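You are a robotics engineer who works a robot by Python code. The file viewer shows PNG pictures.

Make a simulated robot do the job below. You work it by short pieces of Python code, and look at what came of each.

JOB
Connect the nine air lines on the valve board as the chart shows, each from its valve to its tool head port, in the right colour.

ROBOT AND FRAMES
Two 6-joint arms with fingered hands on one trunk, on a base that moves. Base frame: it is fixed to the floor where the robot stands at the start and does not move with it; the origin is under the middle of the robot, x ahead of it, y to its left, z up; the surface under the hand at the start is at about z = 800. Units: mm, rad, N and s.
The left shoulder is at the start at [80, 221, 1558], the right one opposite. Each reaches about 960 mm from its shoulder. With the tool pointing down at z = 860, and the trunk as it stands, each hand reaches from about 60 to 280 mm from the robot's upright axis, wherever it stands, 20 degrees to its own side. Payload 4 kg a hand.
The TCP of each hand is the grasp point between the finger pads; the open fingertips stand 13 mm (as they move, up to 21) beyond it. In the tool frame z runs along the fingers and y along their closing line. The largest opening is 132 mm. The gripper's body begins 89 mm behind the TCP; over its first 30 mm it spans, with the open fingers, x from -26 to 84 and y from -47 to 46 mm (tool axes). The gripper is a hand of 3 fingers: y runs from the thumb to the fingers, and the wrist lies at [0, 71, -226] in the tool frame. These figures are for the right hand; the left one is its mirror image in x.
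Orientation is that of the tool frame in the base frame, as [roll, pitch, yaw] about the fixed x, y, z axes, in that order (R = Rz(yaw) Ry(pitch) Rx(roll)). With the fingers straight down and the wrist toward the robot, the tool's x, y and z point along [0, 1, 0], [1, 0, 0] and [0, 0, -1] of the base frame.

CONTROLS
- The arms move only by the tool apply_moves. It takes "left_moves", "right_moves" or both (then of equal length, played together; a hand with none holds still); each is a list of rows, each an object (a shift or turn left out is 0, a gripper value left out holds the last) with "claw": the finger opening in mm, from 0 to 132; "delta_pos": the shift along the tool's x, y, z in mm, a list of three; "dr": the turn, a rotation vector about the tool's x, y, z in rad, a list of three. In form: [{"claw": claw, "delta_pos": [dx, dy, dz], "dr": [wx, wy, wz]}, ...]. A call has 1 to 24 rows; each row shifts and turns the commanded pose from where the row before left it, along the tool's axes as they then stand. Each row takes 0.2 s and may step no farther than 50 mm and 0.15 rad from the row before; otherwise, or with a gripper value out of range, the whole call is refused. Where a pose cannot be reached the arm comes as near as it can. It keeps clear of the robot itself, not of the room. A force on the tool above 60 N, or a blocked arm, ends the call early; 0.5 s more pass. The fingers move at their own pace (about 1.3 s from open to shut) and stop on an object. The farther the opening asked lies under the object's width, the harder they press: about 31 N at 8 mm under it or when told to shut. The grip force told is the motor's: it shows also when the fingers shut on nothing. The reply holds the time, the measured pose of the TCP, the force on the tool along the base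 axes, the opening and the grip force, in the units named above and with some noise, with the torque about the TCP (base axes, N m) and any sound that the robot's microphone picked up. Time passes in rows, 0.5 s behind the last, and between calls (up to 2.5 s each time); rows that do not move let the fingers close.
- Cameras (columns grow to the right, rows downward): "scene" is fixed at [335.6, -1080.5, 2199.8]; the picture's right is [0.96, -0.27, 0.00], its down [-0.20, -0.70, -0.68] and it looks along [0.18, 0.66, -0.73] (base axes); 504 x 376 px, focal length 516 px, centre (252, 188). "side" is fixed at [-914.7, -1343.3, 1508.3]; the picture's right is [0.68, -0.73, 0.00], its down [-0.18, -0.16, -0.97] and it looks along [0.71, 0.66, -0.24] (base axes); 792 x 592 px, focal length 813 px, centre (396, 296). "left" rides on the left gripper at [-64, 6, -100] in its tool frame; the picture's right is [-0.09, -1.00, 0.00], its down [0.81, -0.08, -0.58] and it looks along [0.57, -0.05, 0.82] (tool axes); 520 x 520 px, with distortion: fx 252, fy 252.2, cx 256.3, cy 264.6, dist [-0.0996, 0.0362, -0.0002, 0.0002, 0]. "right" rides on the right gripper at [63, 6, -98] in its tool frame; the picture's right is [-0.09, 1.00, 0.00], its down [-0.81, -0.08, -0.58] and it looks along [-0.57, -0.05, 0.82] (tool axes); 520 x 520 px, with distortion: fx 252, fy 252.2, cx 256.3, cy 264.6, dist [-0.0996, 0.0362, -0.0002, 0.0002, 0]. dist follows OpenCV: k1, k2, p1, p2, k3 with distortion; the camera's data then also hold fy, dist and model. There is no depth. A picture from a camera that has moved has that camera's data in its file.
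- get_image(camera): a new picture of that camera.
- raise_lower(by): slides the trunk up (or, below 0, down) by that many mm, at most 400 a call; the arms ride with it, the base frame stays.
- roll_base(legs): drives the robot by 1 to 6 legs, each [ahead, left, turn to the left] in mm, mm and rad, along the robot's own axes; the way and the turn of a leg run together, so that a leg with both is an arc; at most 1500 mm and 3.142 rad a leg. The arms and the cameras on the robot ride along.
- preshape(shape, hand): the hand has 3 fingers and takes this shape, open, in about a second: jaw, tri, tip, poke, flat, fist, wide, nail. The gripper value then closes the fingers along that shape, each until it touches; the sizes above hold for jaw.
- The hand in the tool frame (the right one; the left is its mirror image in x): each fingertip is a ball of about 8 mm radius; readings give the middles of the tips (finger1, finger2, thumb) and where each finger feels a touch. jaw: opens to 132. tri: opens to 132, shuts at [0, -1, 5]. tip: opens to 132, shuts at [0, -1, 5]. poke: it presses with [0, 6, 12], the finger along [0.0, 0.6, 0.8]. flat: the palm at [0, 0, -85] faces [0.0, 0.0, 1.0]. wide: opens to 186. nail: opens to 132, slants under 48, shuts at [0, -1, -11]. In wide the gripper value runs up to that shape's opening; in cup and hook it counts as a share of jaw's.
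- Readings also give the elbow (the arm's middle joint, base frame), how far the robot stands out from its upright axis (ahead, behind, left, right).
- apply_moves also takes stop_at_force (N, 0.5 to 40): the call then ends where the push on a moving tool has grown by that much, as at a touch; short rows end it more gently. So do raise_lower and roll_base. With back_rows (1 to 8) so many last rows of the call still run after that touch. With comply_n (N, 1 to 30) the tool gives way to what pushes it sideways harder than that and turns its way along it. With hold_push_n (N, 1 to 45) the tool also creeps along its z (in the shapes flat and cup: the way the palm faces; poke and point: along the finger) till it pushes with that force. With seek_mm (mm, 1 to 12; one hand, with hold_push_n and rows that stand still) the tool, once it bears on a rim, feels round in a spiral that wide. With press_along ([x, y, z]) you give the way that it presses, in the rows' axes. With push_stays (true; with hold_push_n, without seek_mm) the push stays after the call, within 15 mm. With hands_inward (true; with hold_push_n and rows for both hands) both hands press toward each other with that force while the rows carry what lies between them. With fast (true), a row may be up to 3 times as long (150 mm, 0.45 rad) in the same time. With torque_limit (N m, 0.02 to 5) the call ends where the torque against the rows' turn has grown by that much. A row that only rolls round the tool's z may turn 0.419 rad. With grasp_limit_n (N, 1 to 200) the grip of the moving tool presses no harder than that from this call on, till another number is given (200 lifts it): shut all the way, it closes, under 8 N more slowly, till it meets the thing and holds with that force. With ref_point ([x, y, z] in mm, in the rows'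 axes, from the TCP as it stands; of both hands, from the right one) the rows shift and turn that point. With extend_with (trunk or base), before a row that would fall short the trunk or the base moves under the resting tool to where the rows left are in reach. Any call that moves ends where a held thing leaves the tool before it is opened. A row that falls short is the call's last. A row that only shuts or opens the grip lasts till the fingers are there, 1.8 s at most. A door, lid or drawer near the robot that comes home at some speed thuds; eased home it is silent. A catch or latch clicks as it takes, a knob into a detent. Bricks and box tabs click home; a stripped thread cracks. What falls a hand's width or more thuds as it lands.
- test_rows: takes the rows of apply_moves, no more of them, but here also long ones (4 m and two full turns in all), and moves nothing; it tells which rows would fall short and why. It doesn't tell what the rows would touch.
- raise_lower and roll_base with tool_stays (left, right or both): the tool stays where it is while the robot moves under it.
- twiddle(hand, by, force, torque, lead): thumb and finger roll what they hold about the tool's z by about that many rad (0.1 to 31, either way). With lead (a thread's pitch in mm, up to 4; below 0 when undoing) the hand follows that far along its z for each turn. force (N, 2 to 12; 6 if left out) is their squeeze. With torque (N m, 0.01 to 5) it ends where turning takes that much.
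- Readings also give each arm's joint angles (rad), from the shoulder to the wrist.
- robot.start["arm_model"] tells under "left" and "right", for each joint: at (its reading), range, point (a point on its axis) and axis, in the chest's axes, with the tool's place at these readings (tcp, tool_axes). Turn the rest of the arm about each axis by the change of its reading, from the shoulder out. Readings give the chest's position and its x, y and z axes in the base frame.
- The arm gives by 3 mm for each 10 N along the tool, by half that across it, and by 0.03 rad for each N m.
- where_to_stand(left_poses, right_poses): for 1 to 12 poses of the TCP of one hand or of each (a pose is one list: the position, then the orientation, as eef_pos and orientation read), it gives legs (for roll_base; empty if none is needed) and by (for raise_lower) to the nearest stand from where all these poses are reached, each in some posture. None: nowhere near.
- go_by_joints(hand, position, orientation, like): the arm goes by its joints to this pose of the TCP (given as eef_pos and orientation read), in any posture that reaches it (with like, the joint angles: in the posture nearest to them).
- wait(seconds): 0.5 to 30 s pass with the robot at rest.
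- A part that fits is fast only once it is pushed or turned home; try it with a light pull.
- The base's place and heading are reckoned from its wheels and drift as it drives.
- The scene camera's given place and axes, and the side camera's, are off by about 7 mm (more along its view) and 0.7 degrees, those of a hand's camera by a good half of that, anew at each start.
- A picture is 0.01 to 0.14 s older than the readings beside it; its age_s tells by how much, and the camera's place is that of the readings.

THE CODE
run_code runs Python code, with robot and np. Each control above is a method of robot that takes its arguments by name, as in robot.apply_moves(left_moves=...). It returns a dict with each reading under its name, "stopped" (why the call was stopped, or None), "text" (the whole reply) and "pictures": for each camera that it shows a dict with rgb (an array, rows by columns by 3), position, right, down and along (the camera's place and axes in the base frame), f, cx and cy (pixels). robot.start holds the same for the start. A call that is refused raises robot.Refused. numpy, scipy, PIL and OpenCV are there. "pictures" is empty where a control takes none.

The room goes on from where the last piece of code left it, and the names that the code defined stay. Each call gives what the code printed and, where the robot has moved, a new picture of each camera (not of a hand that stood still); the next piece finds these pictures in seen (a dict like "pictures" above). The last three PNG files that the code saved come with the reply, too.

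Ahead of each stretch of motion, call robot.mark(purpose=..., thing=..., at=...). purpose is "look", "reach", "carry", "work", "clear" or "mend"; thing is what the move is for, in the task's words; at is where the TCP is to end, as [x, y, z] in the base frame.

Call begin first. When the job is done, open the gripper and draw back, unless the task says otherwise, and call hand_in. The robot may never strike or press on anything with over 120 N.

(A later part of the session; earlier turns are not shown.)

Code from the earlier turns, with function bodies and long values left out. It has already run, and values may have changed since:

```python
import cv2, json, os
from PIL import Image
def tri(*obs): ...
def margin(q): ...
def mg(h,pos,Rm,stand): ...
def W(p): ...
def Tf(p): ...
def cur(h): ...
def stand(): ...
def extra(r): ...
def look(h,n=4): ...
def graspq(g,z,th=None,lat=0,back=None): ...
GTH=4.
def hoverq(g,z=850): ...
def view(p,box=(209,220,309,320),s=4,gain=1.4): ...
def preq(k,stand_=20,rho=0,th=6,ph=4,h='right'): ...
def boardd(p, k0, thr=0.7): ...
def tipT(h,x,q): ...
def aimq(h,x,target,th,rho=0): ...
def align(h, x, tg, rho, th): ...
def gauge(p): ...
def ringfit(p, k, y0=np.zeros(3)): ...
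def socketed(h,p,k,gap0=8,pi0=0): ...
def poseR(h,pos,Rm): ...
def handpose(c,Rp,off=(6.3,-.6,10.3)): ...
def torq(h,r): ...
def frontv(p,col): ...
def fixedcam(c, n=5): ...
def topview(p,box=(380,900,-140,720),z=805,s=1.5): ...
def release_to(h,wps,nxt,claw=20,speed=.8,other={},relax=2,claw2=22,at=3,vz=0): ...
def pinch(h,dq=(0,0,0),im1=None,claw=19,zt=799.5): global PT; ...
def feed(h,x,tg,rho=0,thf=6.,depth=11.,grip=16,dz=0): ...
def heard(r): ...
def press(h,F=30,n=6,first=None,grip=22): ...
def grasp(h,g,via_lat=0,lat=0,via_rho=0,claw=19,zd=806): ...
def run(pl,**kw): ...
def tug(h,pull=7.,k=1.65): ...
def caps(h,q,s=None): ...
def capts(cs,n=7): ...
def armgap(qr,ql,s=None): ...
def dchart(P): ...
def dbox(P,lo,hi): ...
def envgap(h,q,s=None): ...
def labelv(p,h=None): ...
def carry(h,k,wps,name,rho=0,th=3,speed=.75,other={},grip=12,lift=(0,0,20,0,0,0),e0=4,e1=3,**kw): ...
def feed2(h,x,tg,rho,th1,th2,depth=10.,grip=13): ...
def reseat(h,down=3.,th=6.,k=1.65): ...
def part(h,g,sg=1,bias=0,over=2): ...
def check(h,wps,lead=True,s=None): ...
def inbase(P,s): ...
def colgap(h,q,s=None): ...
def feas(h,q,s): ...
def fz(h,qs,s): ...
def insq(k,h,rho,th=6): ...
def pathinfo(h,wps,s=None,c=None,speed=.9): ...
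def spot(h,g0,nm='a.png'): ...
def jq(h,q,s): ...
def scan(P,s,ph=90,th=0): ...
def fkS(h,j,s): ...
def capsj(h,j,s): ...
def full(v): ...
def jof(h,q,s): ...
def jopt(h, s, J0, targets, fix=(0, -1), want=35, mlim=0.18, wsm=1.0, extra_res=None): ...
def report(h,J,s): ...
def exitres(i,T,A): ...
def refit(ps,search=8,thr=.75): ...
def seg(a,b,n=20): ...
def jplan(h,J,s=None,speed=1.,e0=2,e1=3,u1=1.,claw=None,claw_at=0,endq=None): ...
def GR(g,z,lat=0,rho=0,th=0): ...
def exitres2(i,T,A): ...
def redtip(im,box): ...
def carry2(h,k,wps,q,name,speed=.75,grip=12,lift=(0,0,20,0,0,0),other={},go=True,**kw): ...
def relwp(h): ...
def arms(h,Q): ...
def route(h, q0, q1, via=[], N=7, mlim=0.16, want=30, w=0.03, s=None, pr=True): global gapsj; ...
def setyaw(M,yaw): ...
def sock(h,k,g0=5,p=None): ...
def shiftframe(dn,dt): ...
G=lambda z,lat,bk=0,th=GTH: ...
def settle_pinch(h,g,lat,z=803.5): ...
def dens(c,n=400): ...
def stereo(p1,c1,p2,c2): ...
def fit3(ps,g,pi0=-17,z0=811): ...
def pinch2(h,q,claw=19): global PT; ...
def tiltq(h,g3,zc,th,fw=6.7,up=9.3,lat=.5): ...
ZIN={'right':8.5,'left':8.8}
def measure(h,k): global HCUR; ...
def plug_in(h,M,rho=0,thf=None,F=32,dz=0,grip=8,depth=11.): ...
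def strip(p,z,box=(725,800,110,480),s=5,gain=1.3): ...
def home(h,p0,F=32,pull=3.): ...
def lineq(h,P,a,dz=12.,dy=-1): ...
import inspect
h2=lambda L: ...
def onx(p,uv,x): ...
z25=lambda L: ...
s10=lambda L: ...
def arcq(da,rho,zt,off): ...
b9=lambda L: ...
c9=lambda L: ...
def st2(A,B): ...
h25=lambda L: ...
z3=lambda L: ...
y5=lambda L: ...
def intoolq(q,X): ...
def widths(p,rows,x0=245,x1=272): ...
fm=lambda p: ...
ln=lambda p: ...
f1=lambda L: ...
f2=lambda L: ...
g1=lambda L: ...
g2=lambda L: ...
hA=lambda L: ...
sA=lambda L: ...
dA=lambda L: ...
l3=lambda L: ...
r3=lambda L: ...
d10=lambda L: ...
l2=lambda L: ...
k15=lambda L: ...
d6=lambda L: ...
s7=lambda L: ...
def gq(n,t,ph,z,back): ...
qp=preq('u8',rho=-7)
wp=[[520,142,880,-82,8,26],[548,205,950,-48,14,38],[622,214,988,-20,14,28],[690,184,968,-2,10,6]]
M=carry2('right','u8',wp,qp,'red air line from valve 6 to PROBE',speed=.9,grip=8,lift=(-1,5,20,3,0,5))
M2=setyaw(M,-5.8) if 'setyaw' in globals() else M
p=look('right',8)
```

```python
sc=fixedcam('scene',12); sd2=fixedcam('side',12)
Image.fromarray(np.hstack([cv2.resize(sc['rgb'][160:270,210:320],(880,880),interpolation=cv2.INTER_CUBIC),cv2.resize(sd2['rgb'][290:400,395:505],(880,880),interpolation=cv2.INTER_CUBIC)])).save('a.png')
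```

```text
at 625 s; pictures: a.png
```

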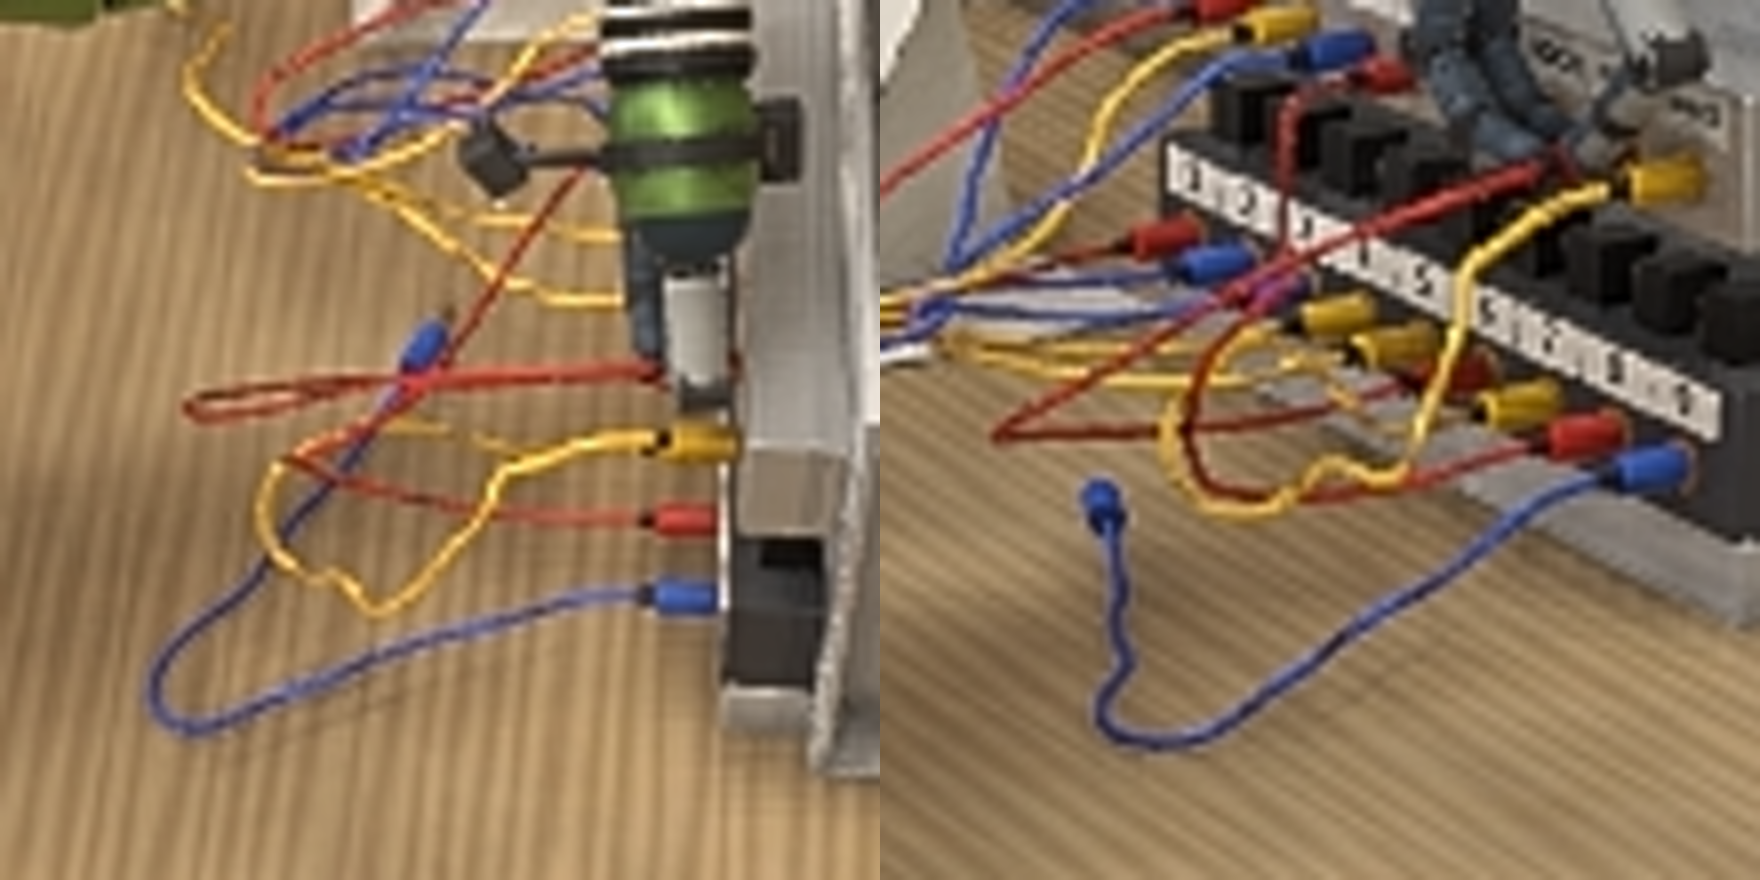

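```python
s8=lambda L:[(210+x/8-.44,160+y/8-.44) for x,y in L]; d8=lambda L:[(395+(x-880)/8-.44,290+y/8-.44) for x,y in L]
Y2f=stereo(sc,s8([(300,445),(272,475),(262,515),(280,555),(315,580),(345,585),(375,610),(420,570),(470,525),(500,470),(570,445)]),sd2,d8([(1230,360),(1180,400),(1165,440),(1180,485),(1220,512),(1280,508),(1330,465),(1395,482),(1425,420),(1455,340),(1470,265),(1540,210),(1610,185)])); print(Y2f)
print('R1 apex',Tf(tri((sc,s8([(187,408)])[0]),(sd2,d8([(995,435)])[0]))[0]).round(0))
Bt=stereo(sc,s8([(260,715),(200,733),(165,715),(152,690),(170,650),(220,605),(265,565),(320,490)]),sd2,d8([(1260,700),(1210,735),(1150,745),(1110,730),(1100,705),(1128,660),(1115,620),(1118,570),(1105,520)])); print(Bt)
s=stand()
for ph in (90,110,130):
    print(ph)
    for n in (650,620,590,560,530):
        print(n,[ (lambda f:(float(f[0]),int(f[2])))(feas('right',[n,t,800,ph,4,0],s)) for t in (110,80,50,20,-10)])
```

```text
[[608.9 170.7 888.2   2.3]
 [597.9 154.7 888.6   0. ]
 [594.7 146.7 872.    0.5]
 [603.1 134.  862.6   0.6]
 [618.1 121.5 863.9   0.1]
 [631.3 105.9 881.7   0.5]
 [644.7  72.3 910.7   0. ]
 [661.1  89.5 915.6   0. ]
 [679.6 114.  915.    0. ]
 [690.9 199.5 846.3   0.3]
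 [718.4 173.4 896.8   0.1]]
R1 apex [559. 199. 876.]
[[597.2  91.8 811.9   3. ]
 [574.4  80.9 809.7   0.1]
 [558.6  93.5 803.4   0.1]
 [552.1 105.6 803.4   0.1]
 [557.5 126.6 803.7   0. ]
 [575.8 157.2 796.6   0. ]
 [593.7 173.4 805.2   0.1]
 [613.9 218.  802.9   0.1]]
90
650 [(0.08, 125), (-0.1, 126), (-0.0, 129), (0.17, 135), (0.32, 143)]
620 [(0.1, 106), (-0.09, 105), (0.01, 106), (0.19, 110), (0.35, 118)]
590 [(0.14, 93), (-0.08, 89), (0.02, 87), (0.22, 88), (0.4, 94)]
560 [(0.18, 85), (-0.07, 77), (0.04, 70), (0.27, 68), (0.46, 71)]
530 [(0.24, 85), (-0.05, 71), (0.07, 58), (0.33, 50), (0.54, 50)]
110
650 [(0.41, 133), (0.54, 136), (0.66, 142), (0.77, 150), (0.85, 161)]
620 [(0.4, 111), (0.54, 113), (0.67, 117), (0.79, 124), (0.89, 134)]
590 [(0.39, 94), (0.55, 93), (0.69, 94), (0.82, 100), (0.92, 109)]
560 [(0.38, 82), (0.56, 76), (0.72, 74), (0.86, 77), (0.93, 85)]
530 [(0.37, 75), (0.59, 64), (0.77, 56), (0.83, 56), (0.86, 62)]
130
650 [(0.84, 149), (0.84, 154), (0.82, 162), (0.8, 165), (0.78, 167)]
620 [(0.91, 124), (0.93, 128), (0.92, 135), (0.9, 145), (0.87, 157)]
590 [(0.91, 103), (1.0, 105), (1.0, 110), (0.98, 119), (0.95, 131)]
560 [(0.92, 86), (0.92, 85), (0.94, 87), (0.96, 95), (0.95, 106)]
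530 [(0.85, 73), (0.85, 67), (0.86, 66), (0.89, 72), (0.92, 83)]
at 625 s; pictures: none, as the robot has not moved
```

```python
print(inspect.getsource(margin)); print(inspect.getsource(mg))
q0=np.array([612,55,800,115,4,0.]); qp=preq('u7',rho=9.5)
print(np.round(jof('right',q0,s),2),np.round(jof('right',qp,s),2),np.round(jof('right',np.array([556,120,812,70,4,0.]),s),2))
w=route('right',q0+[0,-3,22,0,0,0],qp,[(.35,[560,90,920]),(.7,[620,185,992])],N=8)
pathinfo('right',w,c=q0+[0,-3,22,0,0,0],speed=.9);
```

```text
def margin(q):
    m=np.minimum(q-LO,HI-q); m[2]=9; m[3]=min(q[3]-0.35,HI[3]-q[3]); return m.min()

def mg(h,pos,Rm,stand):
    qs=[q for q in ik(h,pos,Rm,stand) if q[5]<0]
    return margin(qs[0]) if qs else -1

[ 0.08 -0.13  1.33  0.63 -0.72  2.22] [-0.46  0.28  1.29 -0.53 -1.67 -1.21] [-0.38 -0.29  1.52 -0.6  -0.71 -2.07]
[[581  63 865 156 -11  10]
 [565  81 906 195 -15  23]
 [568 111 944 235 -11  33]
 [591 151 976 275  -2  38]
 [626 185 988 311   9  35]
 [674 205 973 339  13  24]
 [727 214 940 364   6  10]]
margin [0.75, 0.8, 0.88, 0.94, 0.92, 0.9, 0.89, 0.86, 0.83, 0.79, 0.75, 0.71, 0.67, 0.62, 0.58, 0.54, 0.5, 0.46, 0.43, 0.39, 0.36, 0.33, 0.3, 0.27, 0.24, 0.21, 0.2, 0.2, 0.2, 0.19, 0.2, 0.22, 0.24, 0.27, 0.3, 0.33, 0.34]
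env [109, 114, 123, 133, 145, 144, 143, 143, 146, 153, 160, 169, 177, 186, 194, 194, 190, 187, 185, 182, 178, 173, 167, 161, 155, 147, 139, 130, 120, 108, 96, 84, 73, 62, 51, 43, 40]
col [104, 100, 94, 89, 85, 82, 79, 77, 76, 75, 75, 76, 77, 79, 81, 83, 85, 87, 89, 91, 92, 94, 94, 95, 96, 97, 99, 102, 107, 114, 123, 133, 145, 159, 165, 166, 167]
at 625 s; pictures: none, as the robot has not moved
```

```python
wps=[np.array(x,float) for x in ([695,145,992,8,6,2],[610,85,968,22,6,10],[535,75,900,40,8,6])]
Q=pathinfo('right',[relwp('right')]+wps,speed=.9)
F=np.array([feas('right',q,stand()) for q in Q],float)
if F[:,0].min()>.05:
    r=release_to('right',wps,'blue air line from valve 9',claw=19,relax=3,speed=.9,claw2=18,at=4); extra(r)
    pB=look('right',8); print(cur('right').round(1))
    Image.fromarray(cv2.resize(np.clip(pB['rgb']*1.15,0,255).astype(np.uint8),(1040,1040),interpolation=cv2.INTER_CUBIC)).save('b.png')
    g,p=spot('left',(476,548,135))
```

```text
margin [0.29, 0.24, 0.23, 0.26, 0.34, 0.45, 0.57, 0.65, 0.67, 0.68]
env [13, 27, 60, 92, 121, 151, 177, 197, 208, 213]
col [170, 168, 165, 148, 127, 107, 90, 81, 81, 82]
right rows 10 margins [0.3, 0.24, 0.23, 0.27, 0.37, 0.48, 0.63, 0.66, 0.67, 0.68]
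  > right joints allow a turn about the tool's z of: [1.396, -0.698]
[533.7  74.  898.2  39.9   8.2   6. ]
hand [487.2 536.7 855.4 134.    3.7 -16. ] plug [479.  550.8 807.  121. ] 0.89 53
at 629 s; pictures: scene, right, side, b.png, a.png
```

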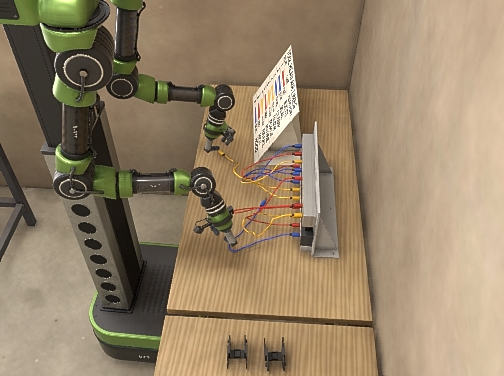

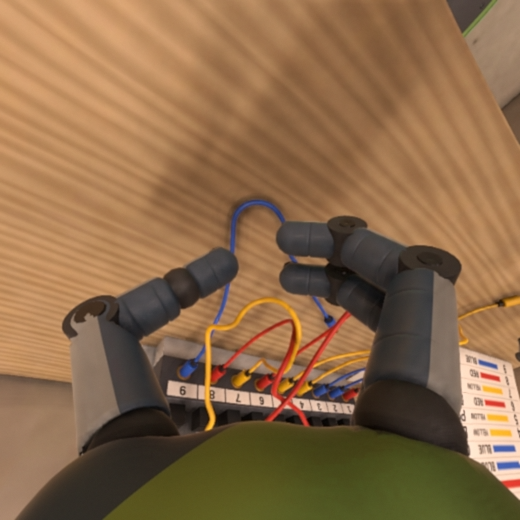

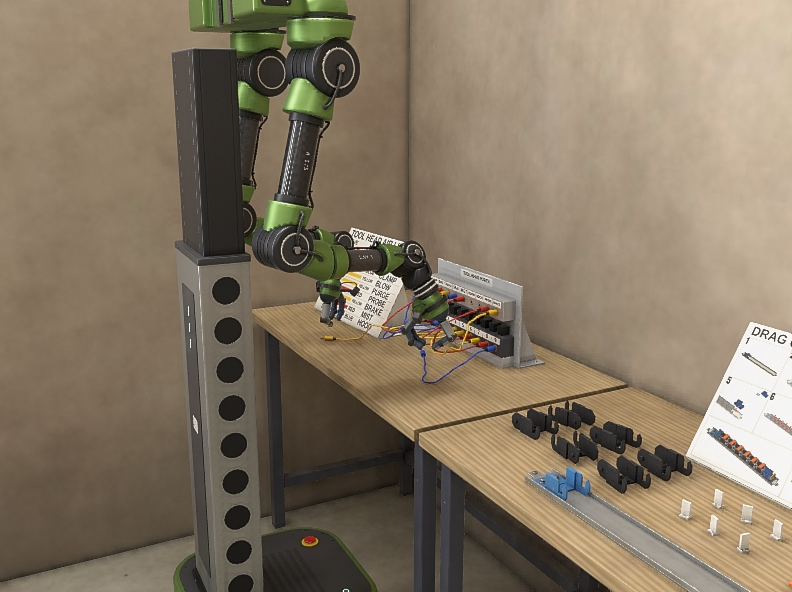

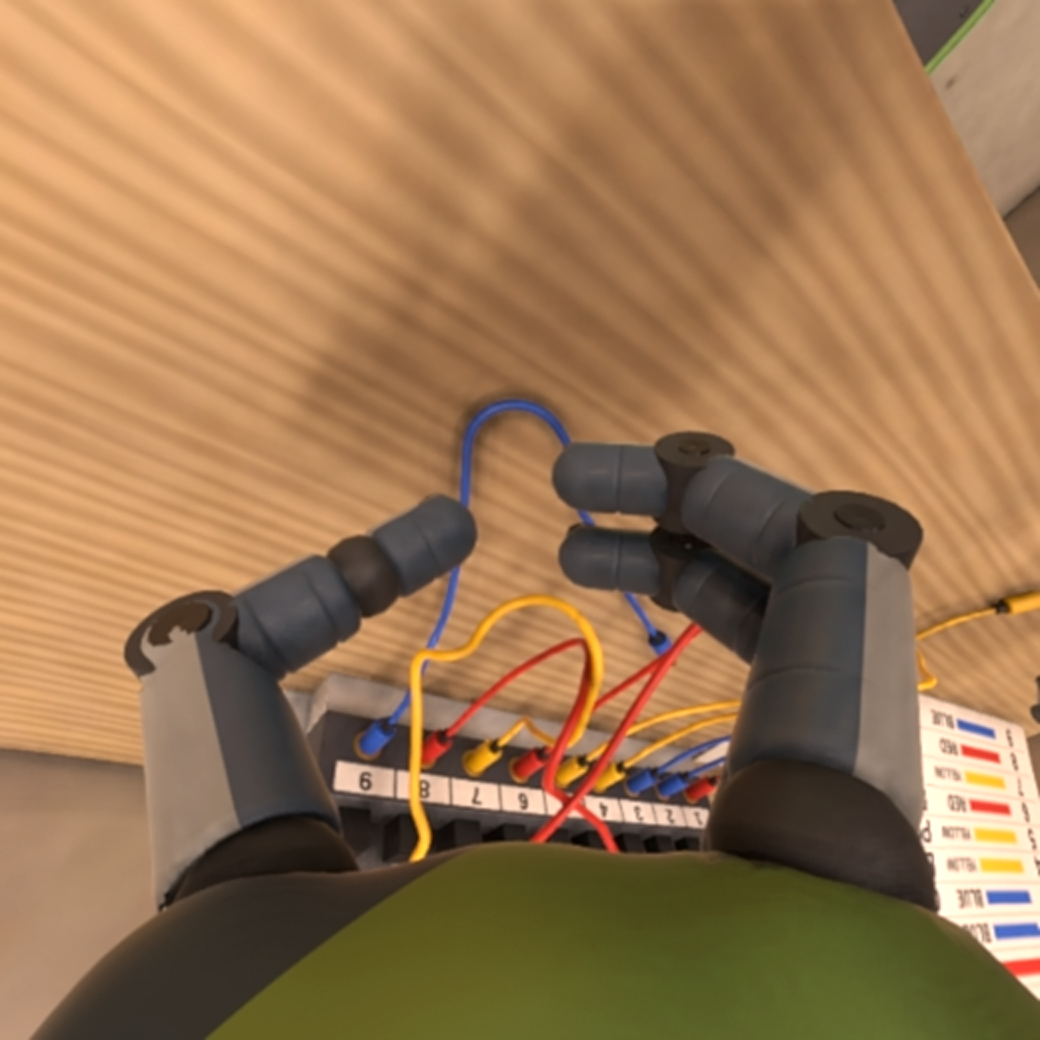

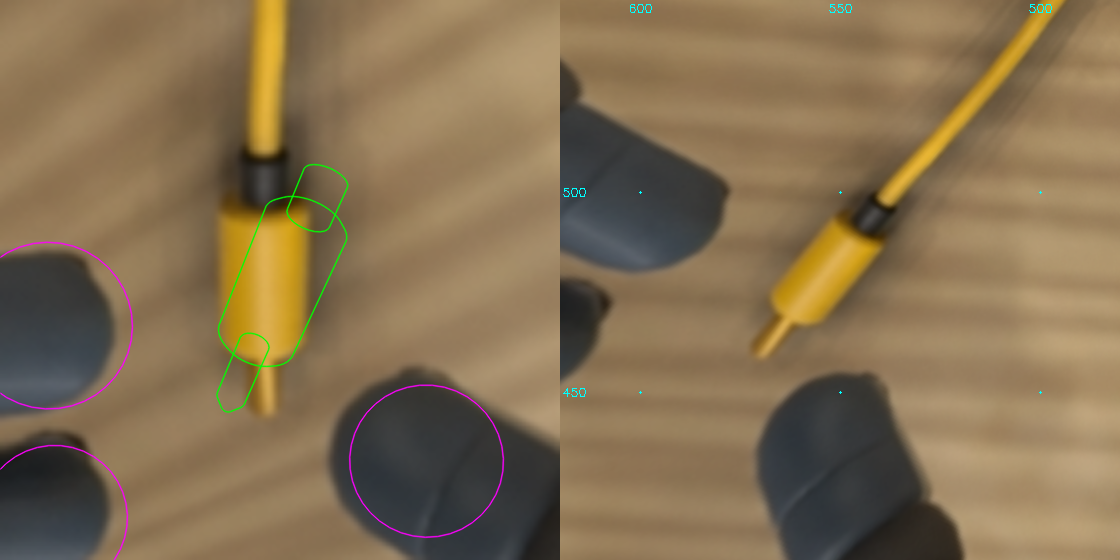

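```python
g,p=spot('left',(480,553,142)); s=stand()
q0=graspq(g,800,th=GTH); print(feas('left',q0,s),feas('left',q0+[0,0,24,0,0,-4],s))
qp=preq('u6',rho=4,h='left'); print(qp,feas('left',insq('u6','left',4),s))
wp=[[502,500,880,112,10,-20],[535,420,958,66,18,-32],[602,330,996,24,16,-22],[686,270,972,0,10,-4]]
Q=pathinfo('left',[q0+[2,-3,20,-2,0,-5]]+[np.array(w_,float) for w_ in wp]+[qp],c=q0,speed=.9); print(arms('left',Q))
```

```text
hand [487.2 536.7 855.4 134.    3.7 -16. ] plug [482.  551.7 807.  140.7] 0.16 73
(np.float64(0.16), 66, 112) (np.float64(0.15), 82, 87)
[726.916 252.77  940.302  -4.      6.      4.   ] (np.float64(0.29), 5, 171)
margin [0.17, 0.18, 0.19, 0.19, 0.19, 0.19, 0.19, 0.2, 0.2, 0.21, 0.22, 0.22, 0.21, 0.19, 0.16, 0.13, 0.1, 0.08, 0.07, 0.07, 0.08, 0.09, 0.13, 0.18, 0.21]
env [72, 81, 90, 95, 100, 105, 111, 116, 123, 130, 138, 146, 153, 160, 168, 171, 173, 164, 149, 133, 115, 95, 69, 50, 40]
col [99, 79, 65, 59, 61, 67, 76, 87, 98, 109, 117, 120, 119, 115, 110, 105, 102, 102, 106, 115, 127, 145, 162, 165, 167]
(98, 'wrist', 'fore')
at 629 s; pictures: a.png
```

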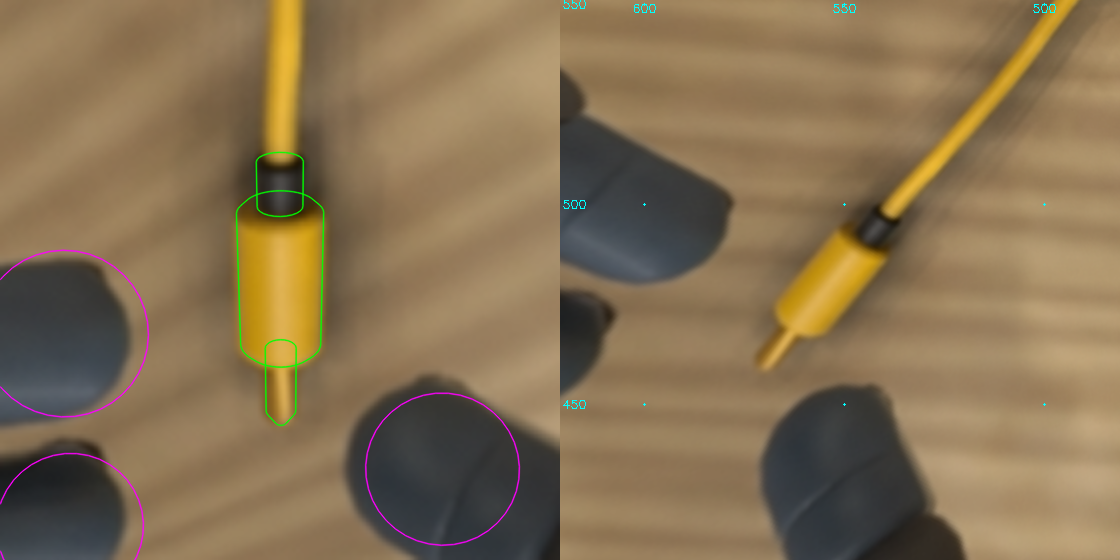

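```python
import inspect
print(g, cur('left'), cur('right'))
from PIL import Image
p=look('left')
Image.fromarray(p['rgb']).resize((1040,1040)).save('a.png')
s=robot.get_image(camera='scene')['pictures']['scene']
Image.fromarray(s['rgb']).resize((1512,1128),Image.LANCZOS).save('b.png')
```

```text
[481.951 551.734 807.001 140.744] [487.151 536.656 855.353 133.976   3.673 -15.985] [533.651  74.045 898.187  39.945   8.16    5.961]
at 629 s; pictures: a.png, b.png
```

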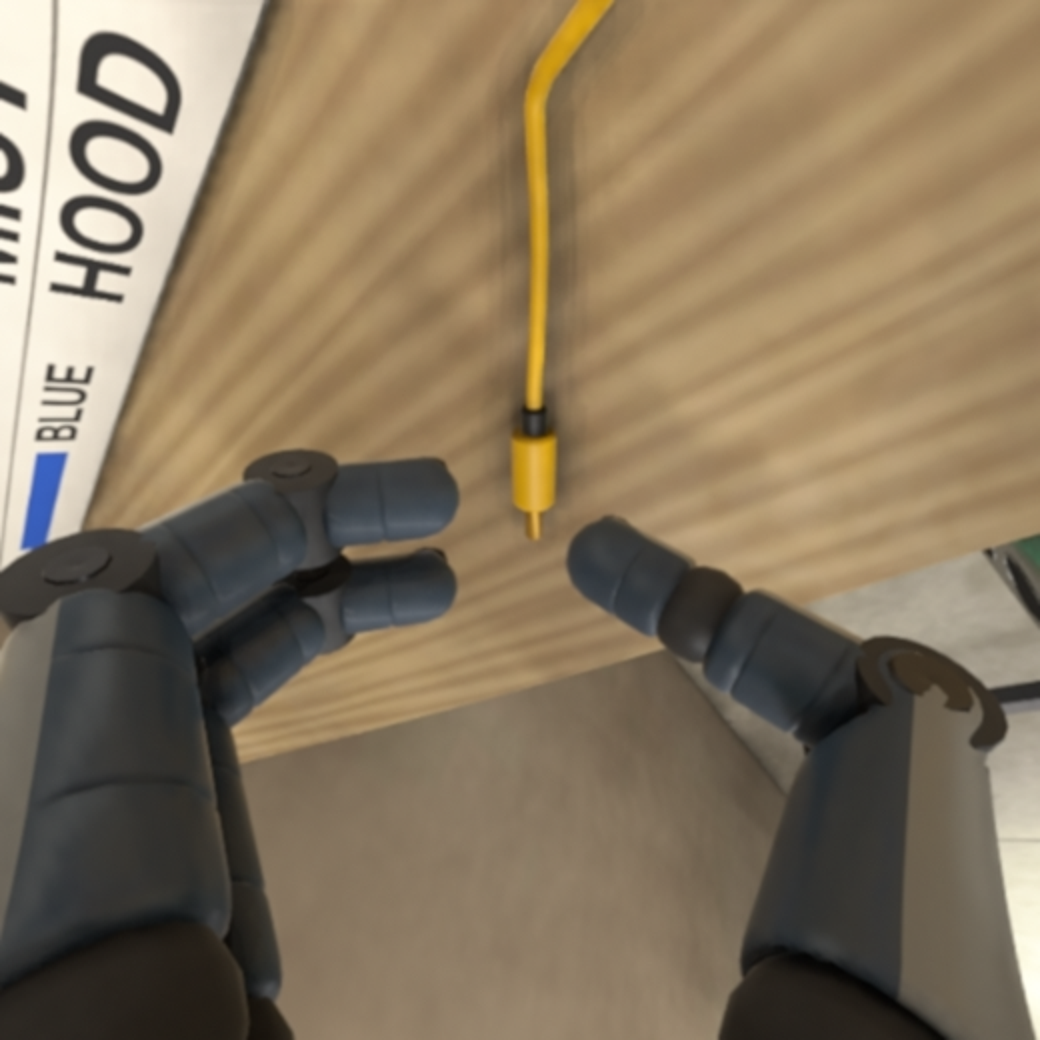

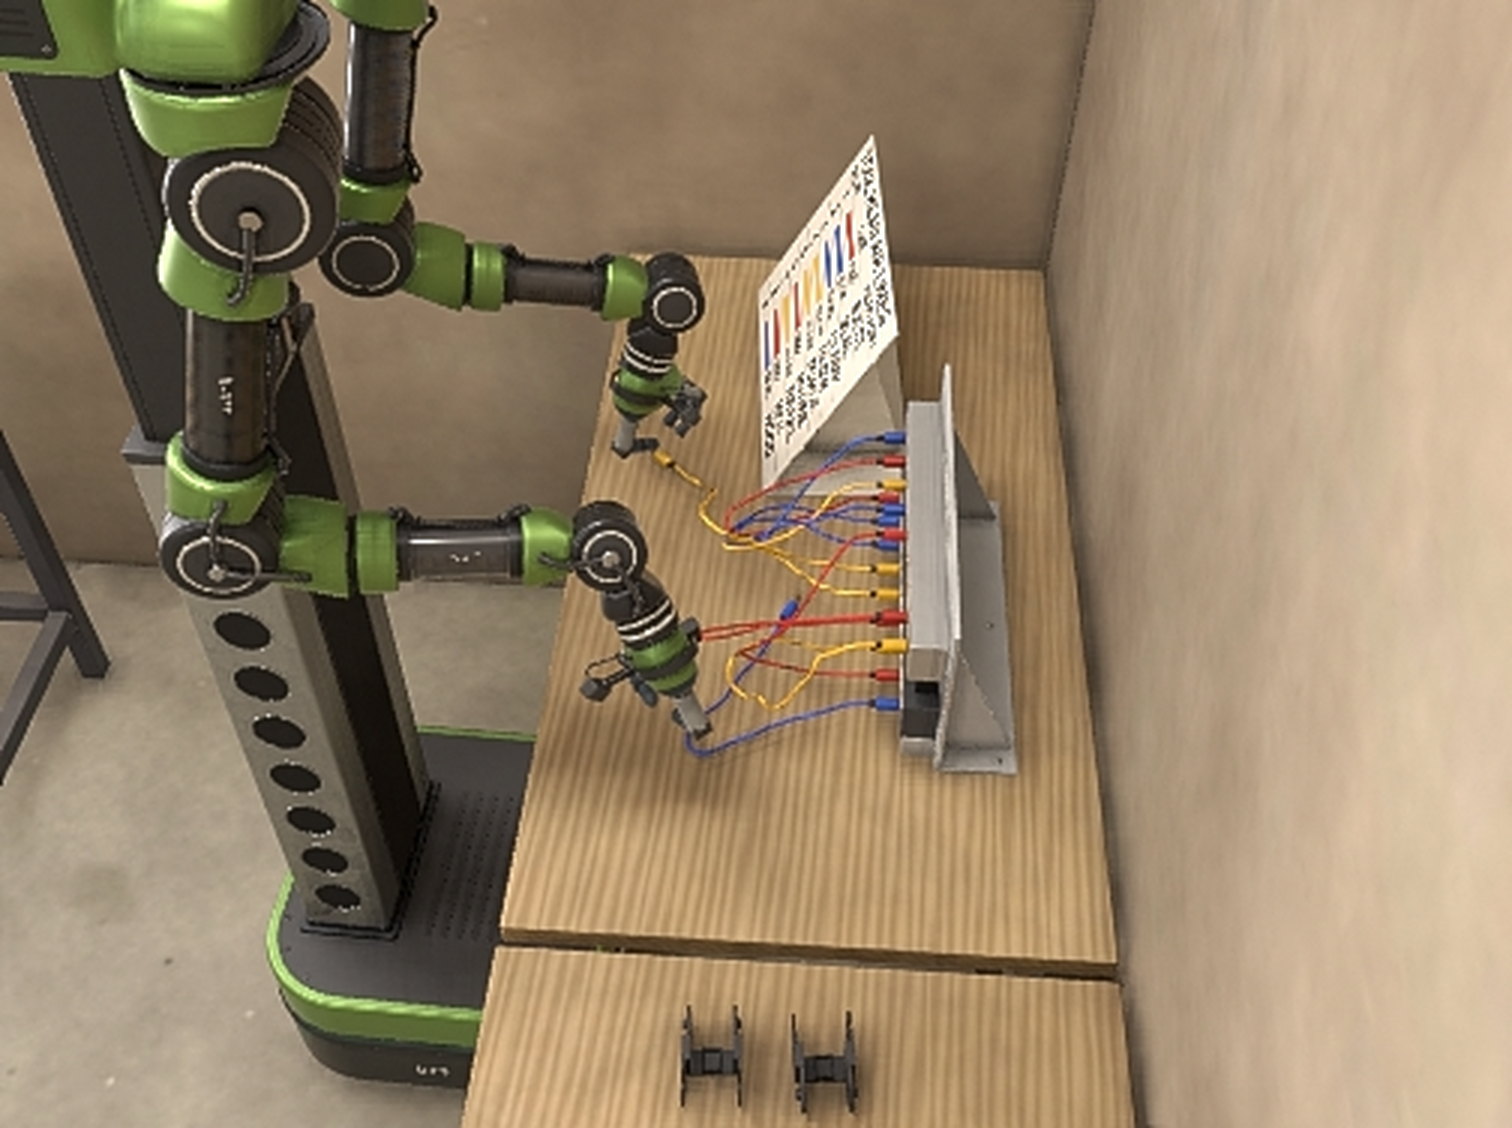

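```python
robot.mark(purpose='reach',thing='free plug of the yellow line from valve 4',at=W(graspq(g,806,th=GTH,lat=1.2)[:3]).tolist())
ok=grasp('left',g,lat=1.2,via_rho=-4)
print(ok if isinstance(ok,bool) else type(ok), cur('left'))
```

```text
down [486.3 545.5 807.1 140.8   4.1  -0.2] plug [480.7 551.6 807.  140.5] 0.23 91 fix [-0.8  0.6  0. ] F [ 0.4 -0.4  0.4] None
stand z 798.3 F [-0.2, 0.7, 7.3] [None, None, [-4.8, -15.9, -2.6]]
shut [487.5 546.4 797.5 140.7   4.   -0.3] w 8.8 gf 8.0 F [-0.4, -0.2, 1.3] [[-11.1, 11.8, -11.3], [12.4, 12.1, -9.9], [0.0, -11.9, -12.9]] [[-11.3, 5.2, -11.1], [11.5, 6.9, -9.1], [0.2, -6.1, -9.8]] None
<class 'numpy.bool'> [487.468 546.406 797.501 140.697   4.022  -0.34 ]
at 634 s; pictures: scene, left, side, a.png
```

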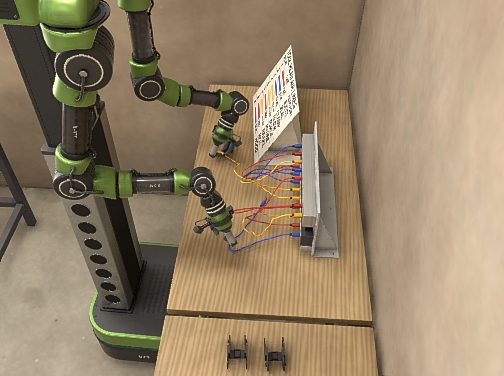

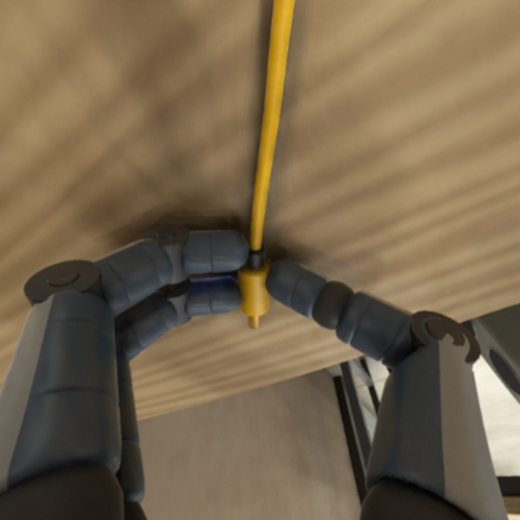

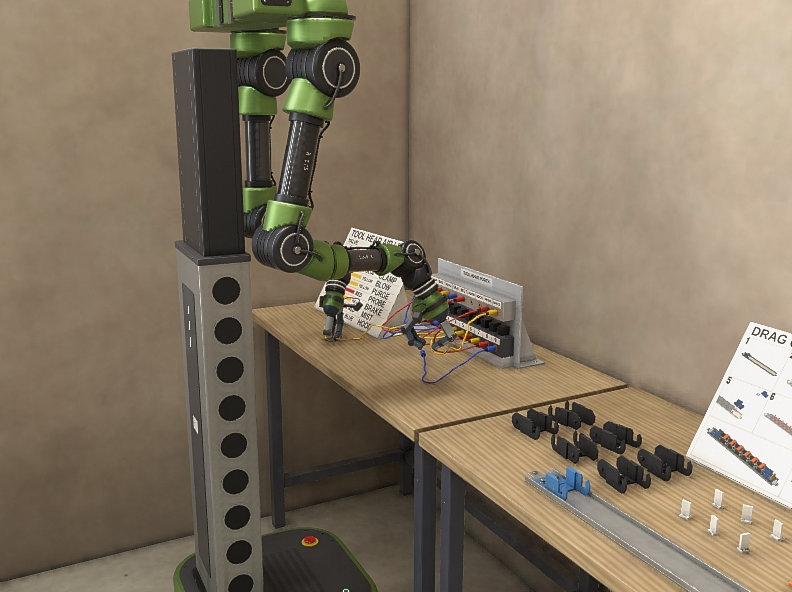

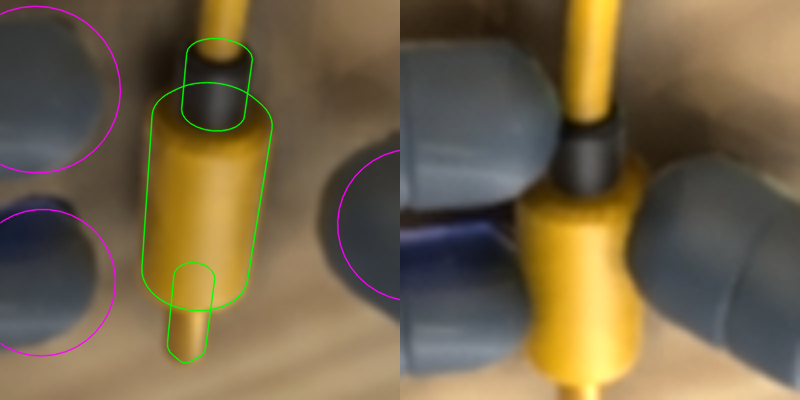

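```python
ZIN['left']=807-cur('left')[2]; print(ZIN)
qp=preq('u6',rho=4,h='left'); print(qp)
wp=[[502,500,880,112,10,-22],[535,420,958,66,18,-35],[602,330,996,24,16,-26],[686,270,972,0,10,-6]]
carry2('left','u6',wp,qp,'yellow line from valve 4 to BLOW',speed=.9,grip=8,lift=(2,-3,20,-2,0,-5),go=False)
```

```text
{'right': 8.5, 'left': np.float64(9.498764950642112)}
[726.916 252.77  940.302  -4.      6.      4.   ]
margin [0.18, 0.19, 0.21, 0.22, 0.23, 0.23, 0.24, 0.25, 0.26, 0.27, 0.28, 0.29, 0.29, 0.28, 0.25, 0.22, 0.19, 0.16, 0.14, 0.12, 0.11, 0.11, 0.12, 0.15, 0.19, 0.21]
env [71, 80, 89, 95, 100, 105, 110, 116, 122, 129, 137, 144, 151, 158, 165, 170, 172, 170, 157, 142, 126, 108, 88, 65, 49, 40]
col [99, 79, 63, 57, 59, 65, 75, 87, 100, 112, 121, 126, 125, 121, 115, 109, 104, 101, 102, 107, 117, 131, 150, 163, 165, 167]
arms (97, 'wrist', 'fore')
at 634 s; pictures: none, as the robot has not moved
```

```python
pr=look('right')
Image.fromarray(np.clip(pr['rgb']*1.2,0,255).astype(np.uint8)).resize((1300,1300),Image.LANCZOS).save('a.png')
s=robot.get_image(camera='scene')['pictures']['scene']
Image.fromarray(s['rgb'][130:260,195:325]).resize((1300,1300),Image.LANCZOS).save('b.png')
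s=robot.get_image(camera='side')['pictures']['side']
Image.fromarray(s['rgb'][270:400,310:530]).resize((1540,910),Image.LANCZOS).save('c.png')
```

```text
at 634 s; pictures: a.png, b.png, c.png
```

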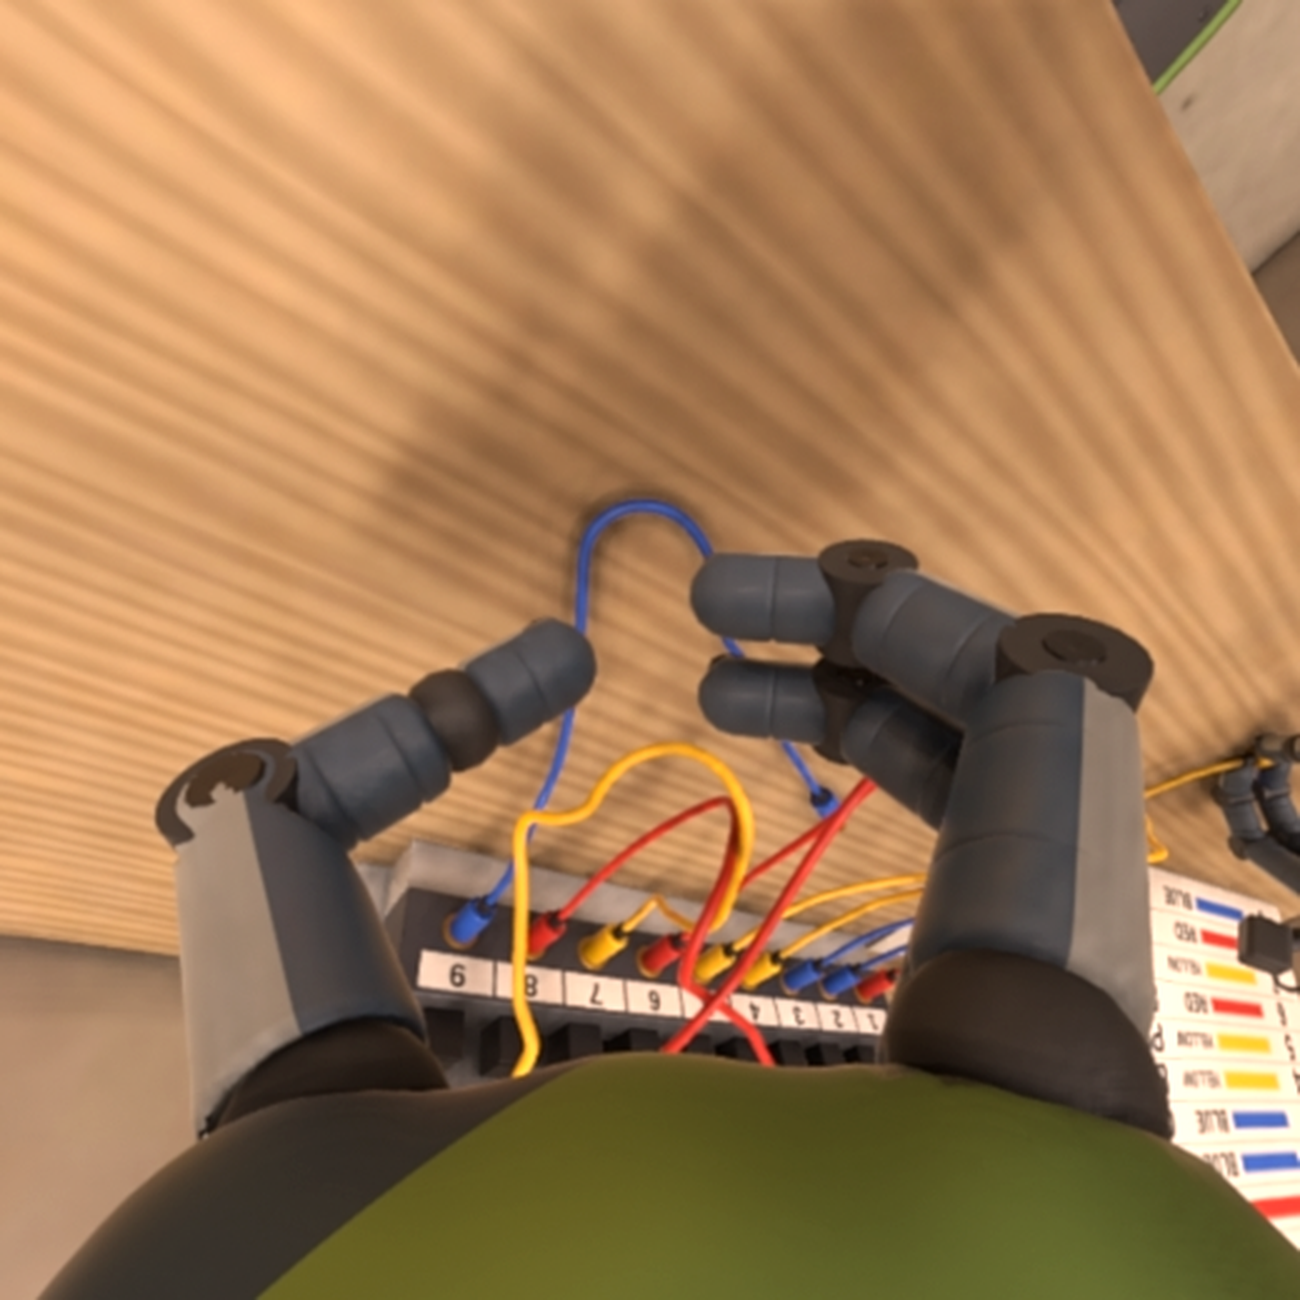

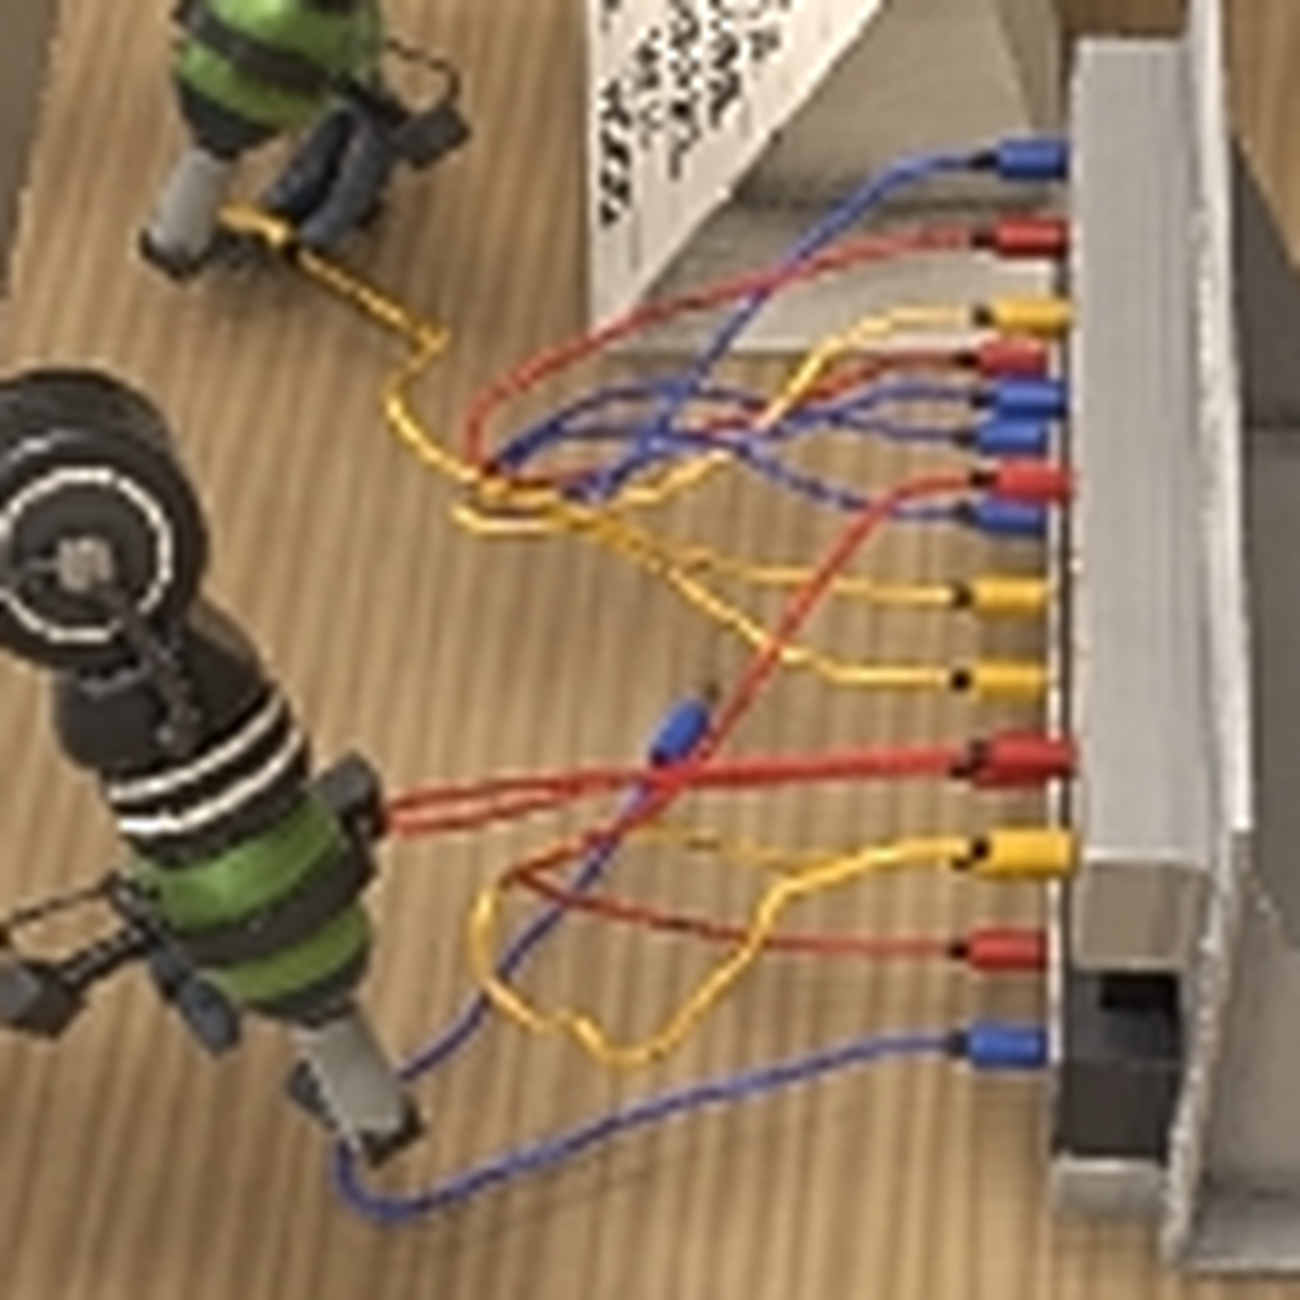

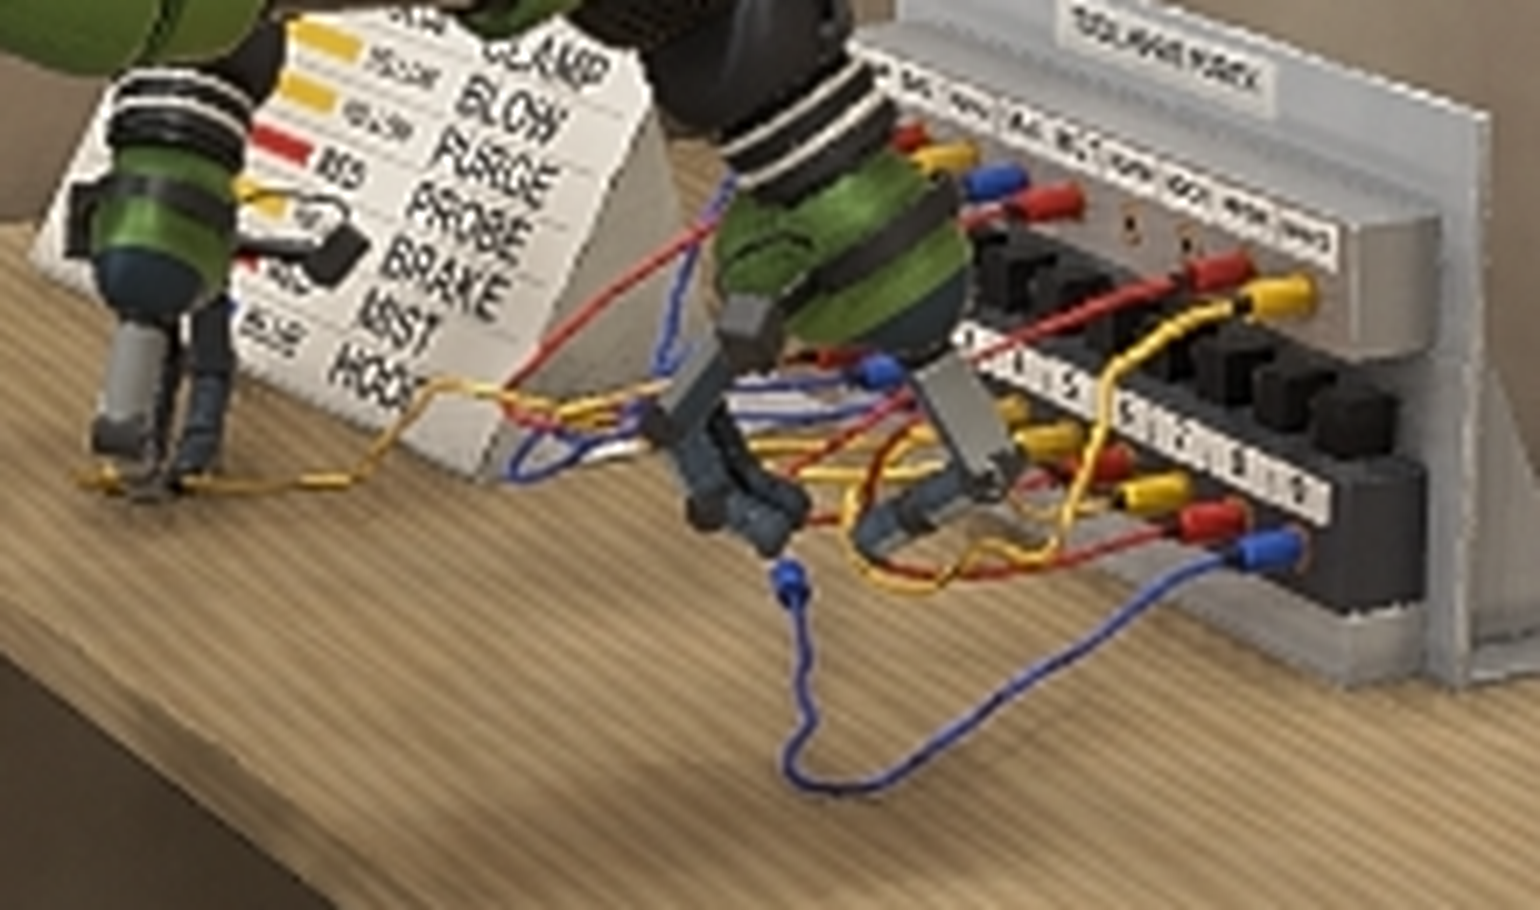

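```python
M=carry2('left','u6',wp,qp,'yellow line from valve 4 to BLOW',speed=.9,grip=8,lift=(2,-3,20,-2,0,-5))
```

```text
margin [0.18, 0.19, 0.21, 0.22, 0.23, 0.23, 0.24, 0.25, 0.26, 0.27, 0.28, 0.29, 0.29, 0.28, 0.25, 0.22, 0.19, 0.16, 0.14, 0.12, 0.11, 0.11, 0.12, 0.15, 0.19, 0.21]
env [71, 80, 89, 95, 100, 105, 110, 116, 122, 129, 137, 144, 151, 158, 165, 170, 172, 170, 157, 142, 126, 108, 88, 65, 49, 40]
col [99, 79, 63, 57, 59, 65, 75, 87, 100, 112, 121, 126, 125, 121, 115, 109, 104, 101, 102, 107, 117, 131, 150, 163, 165, 167]
arms (97, 'wrist', 'fore')
w 8.8 gf 7.8 F [-0.4, 0.1, 0.4] None
pose [728.5 251.3 938.5  -4.    5.7   4.1] plug in hand [ 6.5 -1.4  9.5] [ 4.  -4.3] 0.64 66 free fit [ 6.2 -1.5 10.1] [ 4.1 -4.9] board [-1.6  0.1 -0.2] {'u6': 0.95, 'u7': 0.91} tip-socket [-18.9  -3.5  -0.4] touch [[-12.6, 5.3, -9.7], [11.5, 6.1, -9.3], [-0.2, -5.3, -10.7]]
at 640 s; pictures: scene, left, side, a.png
```

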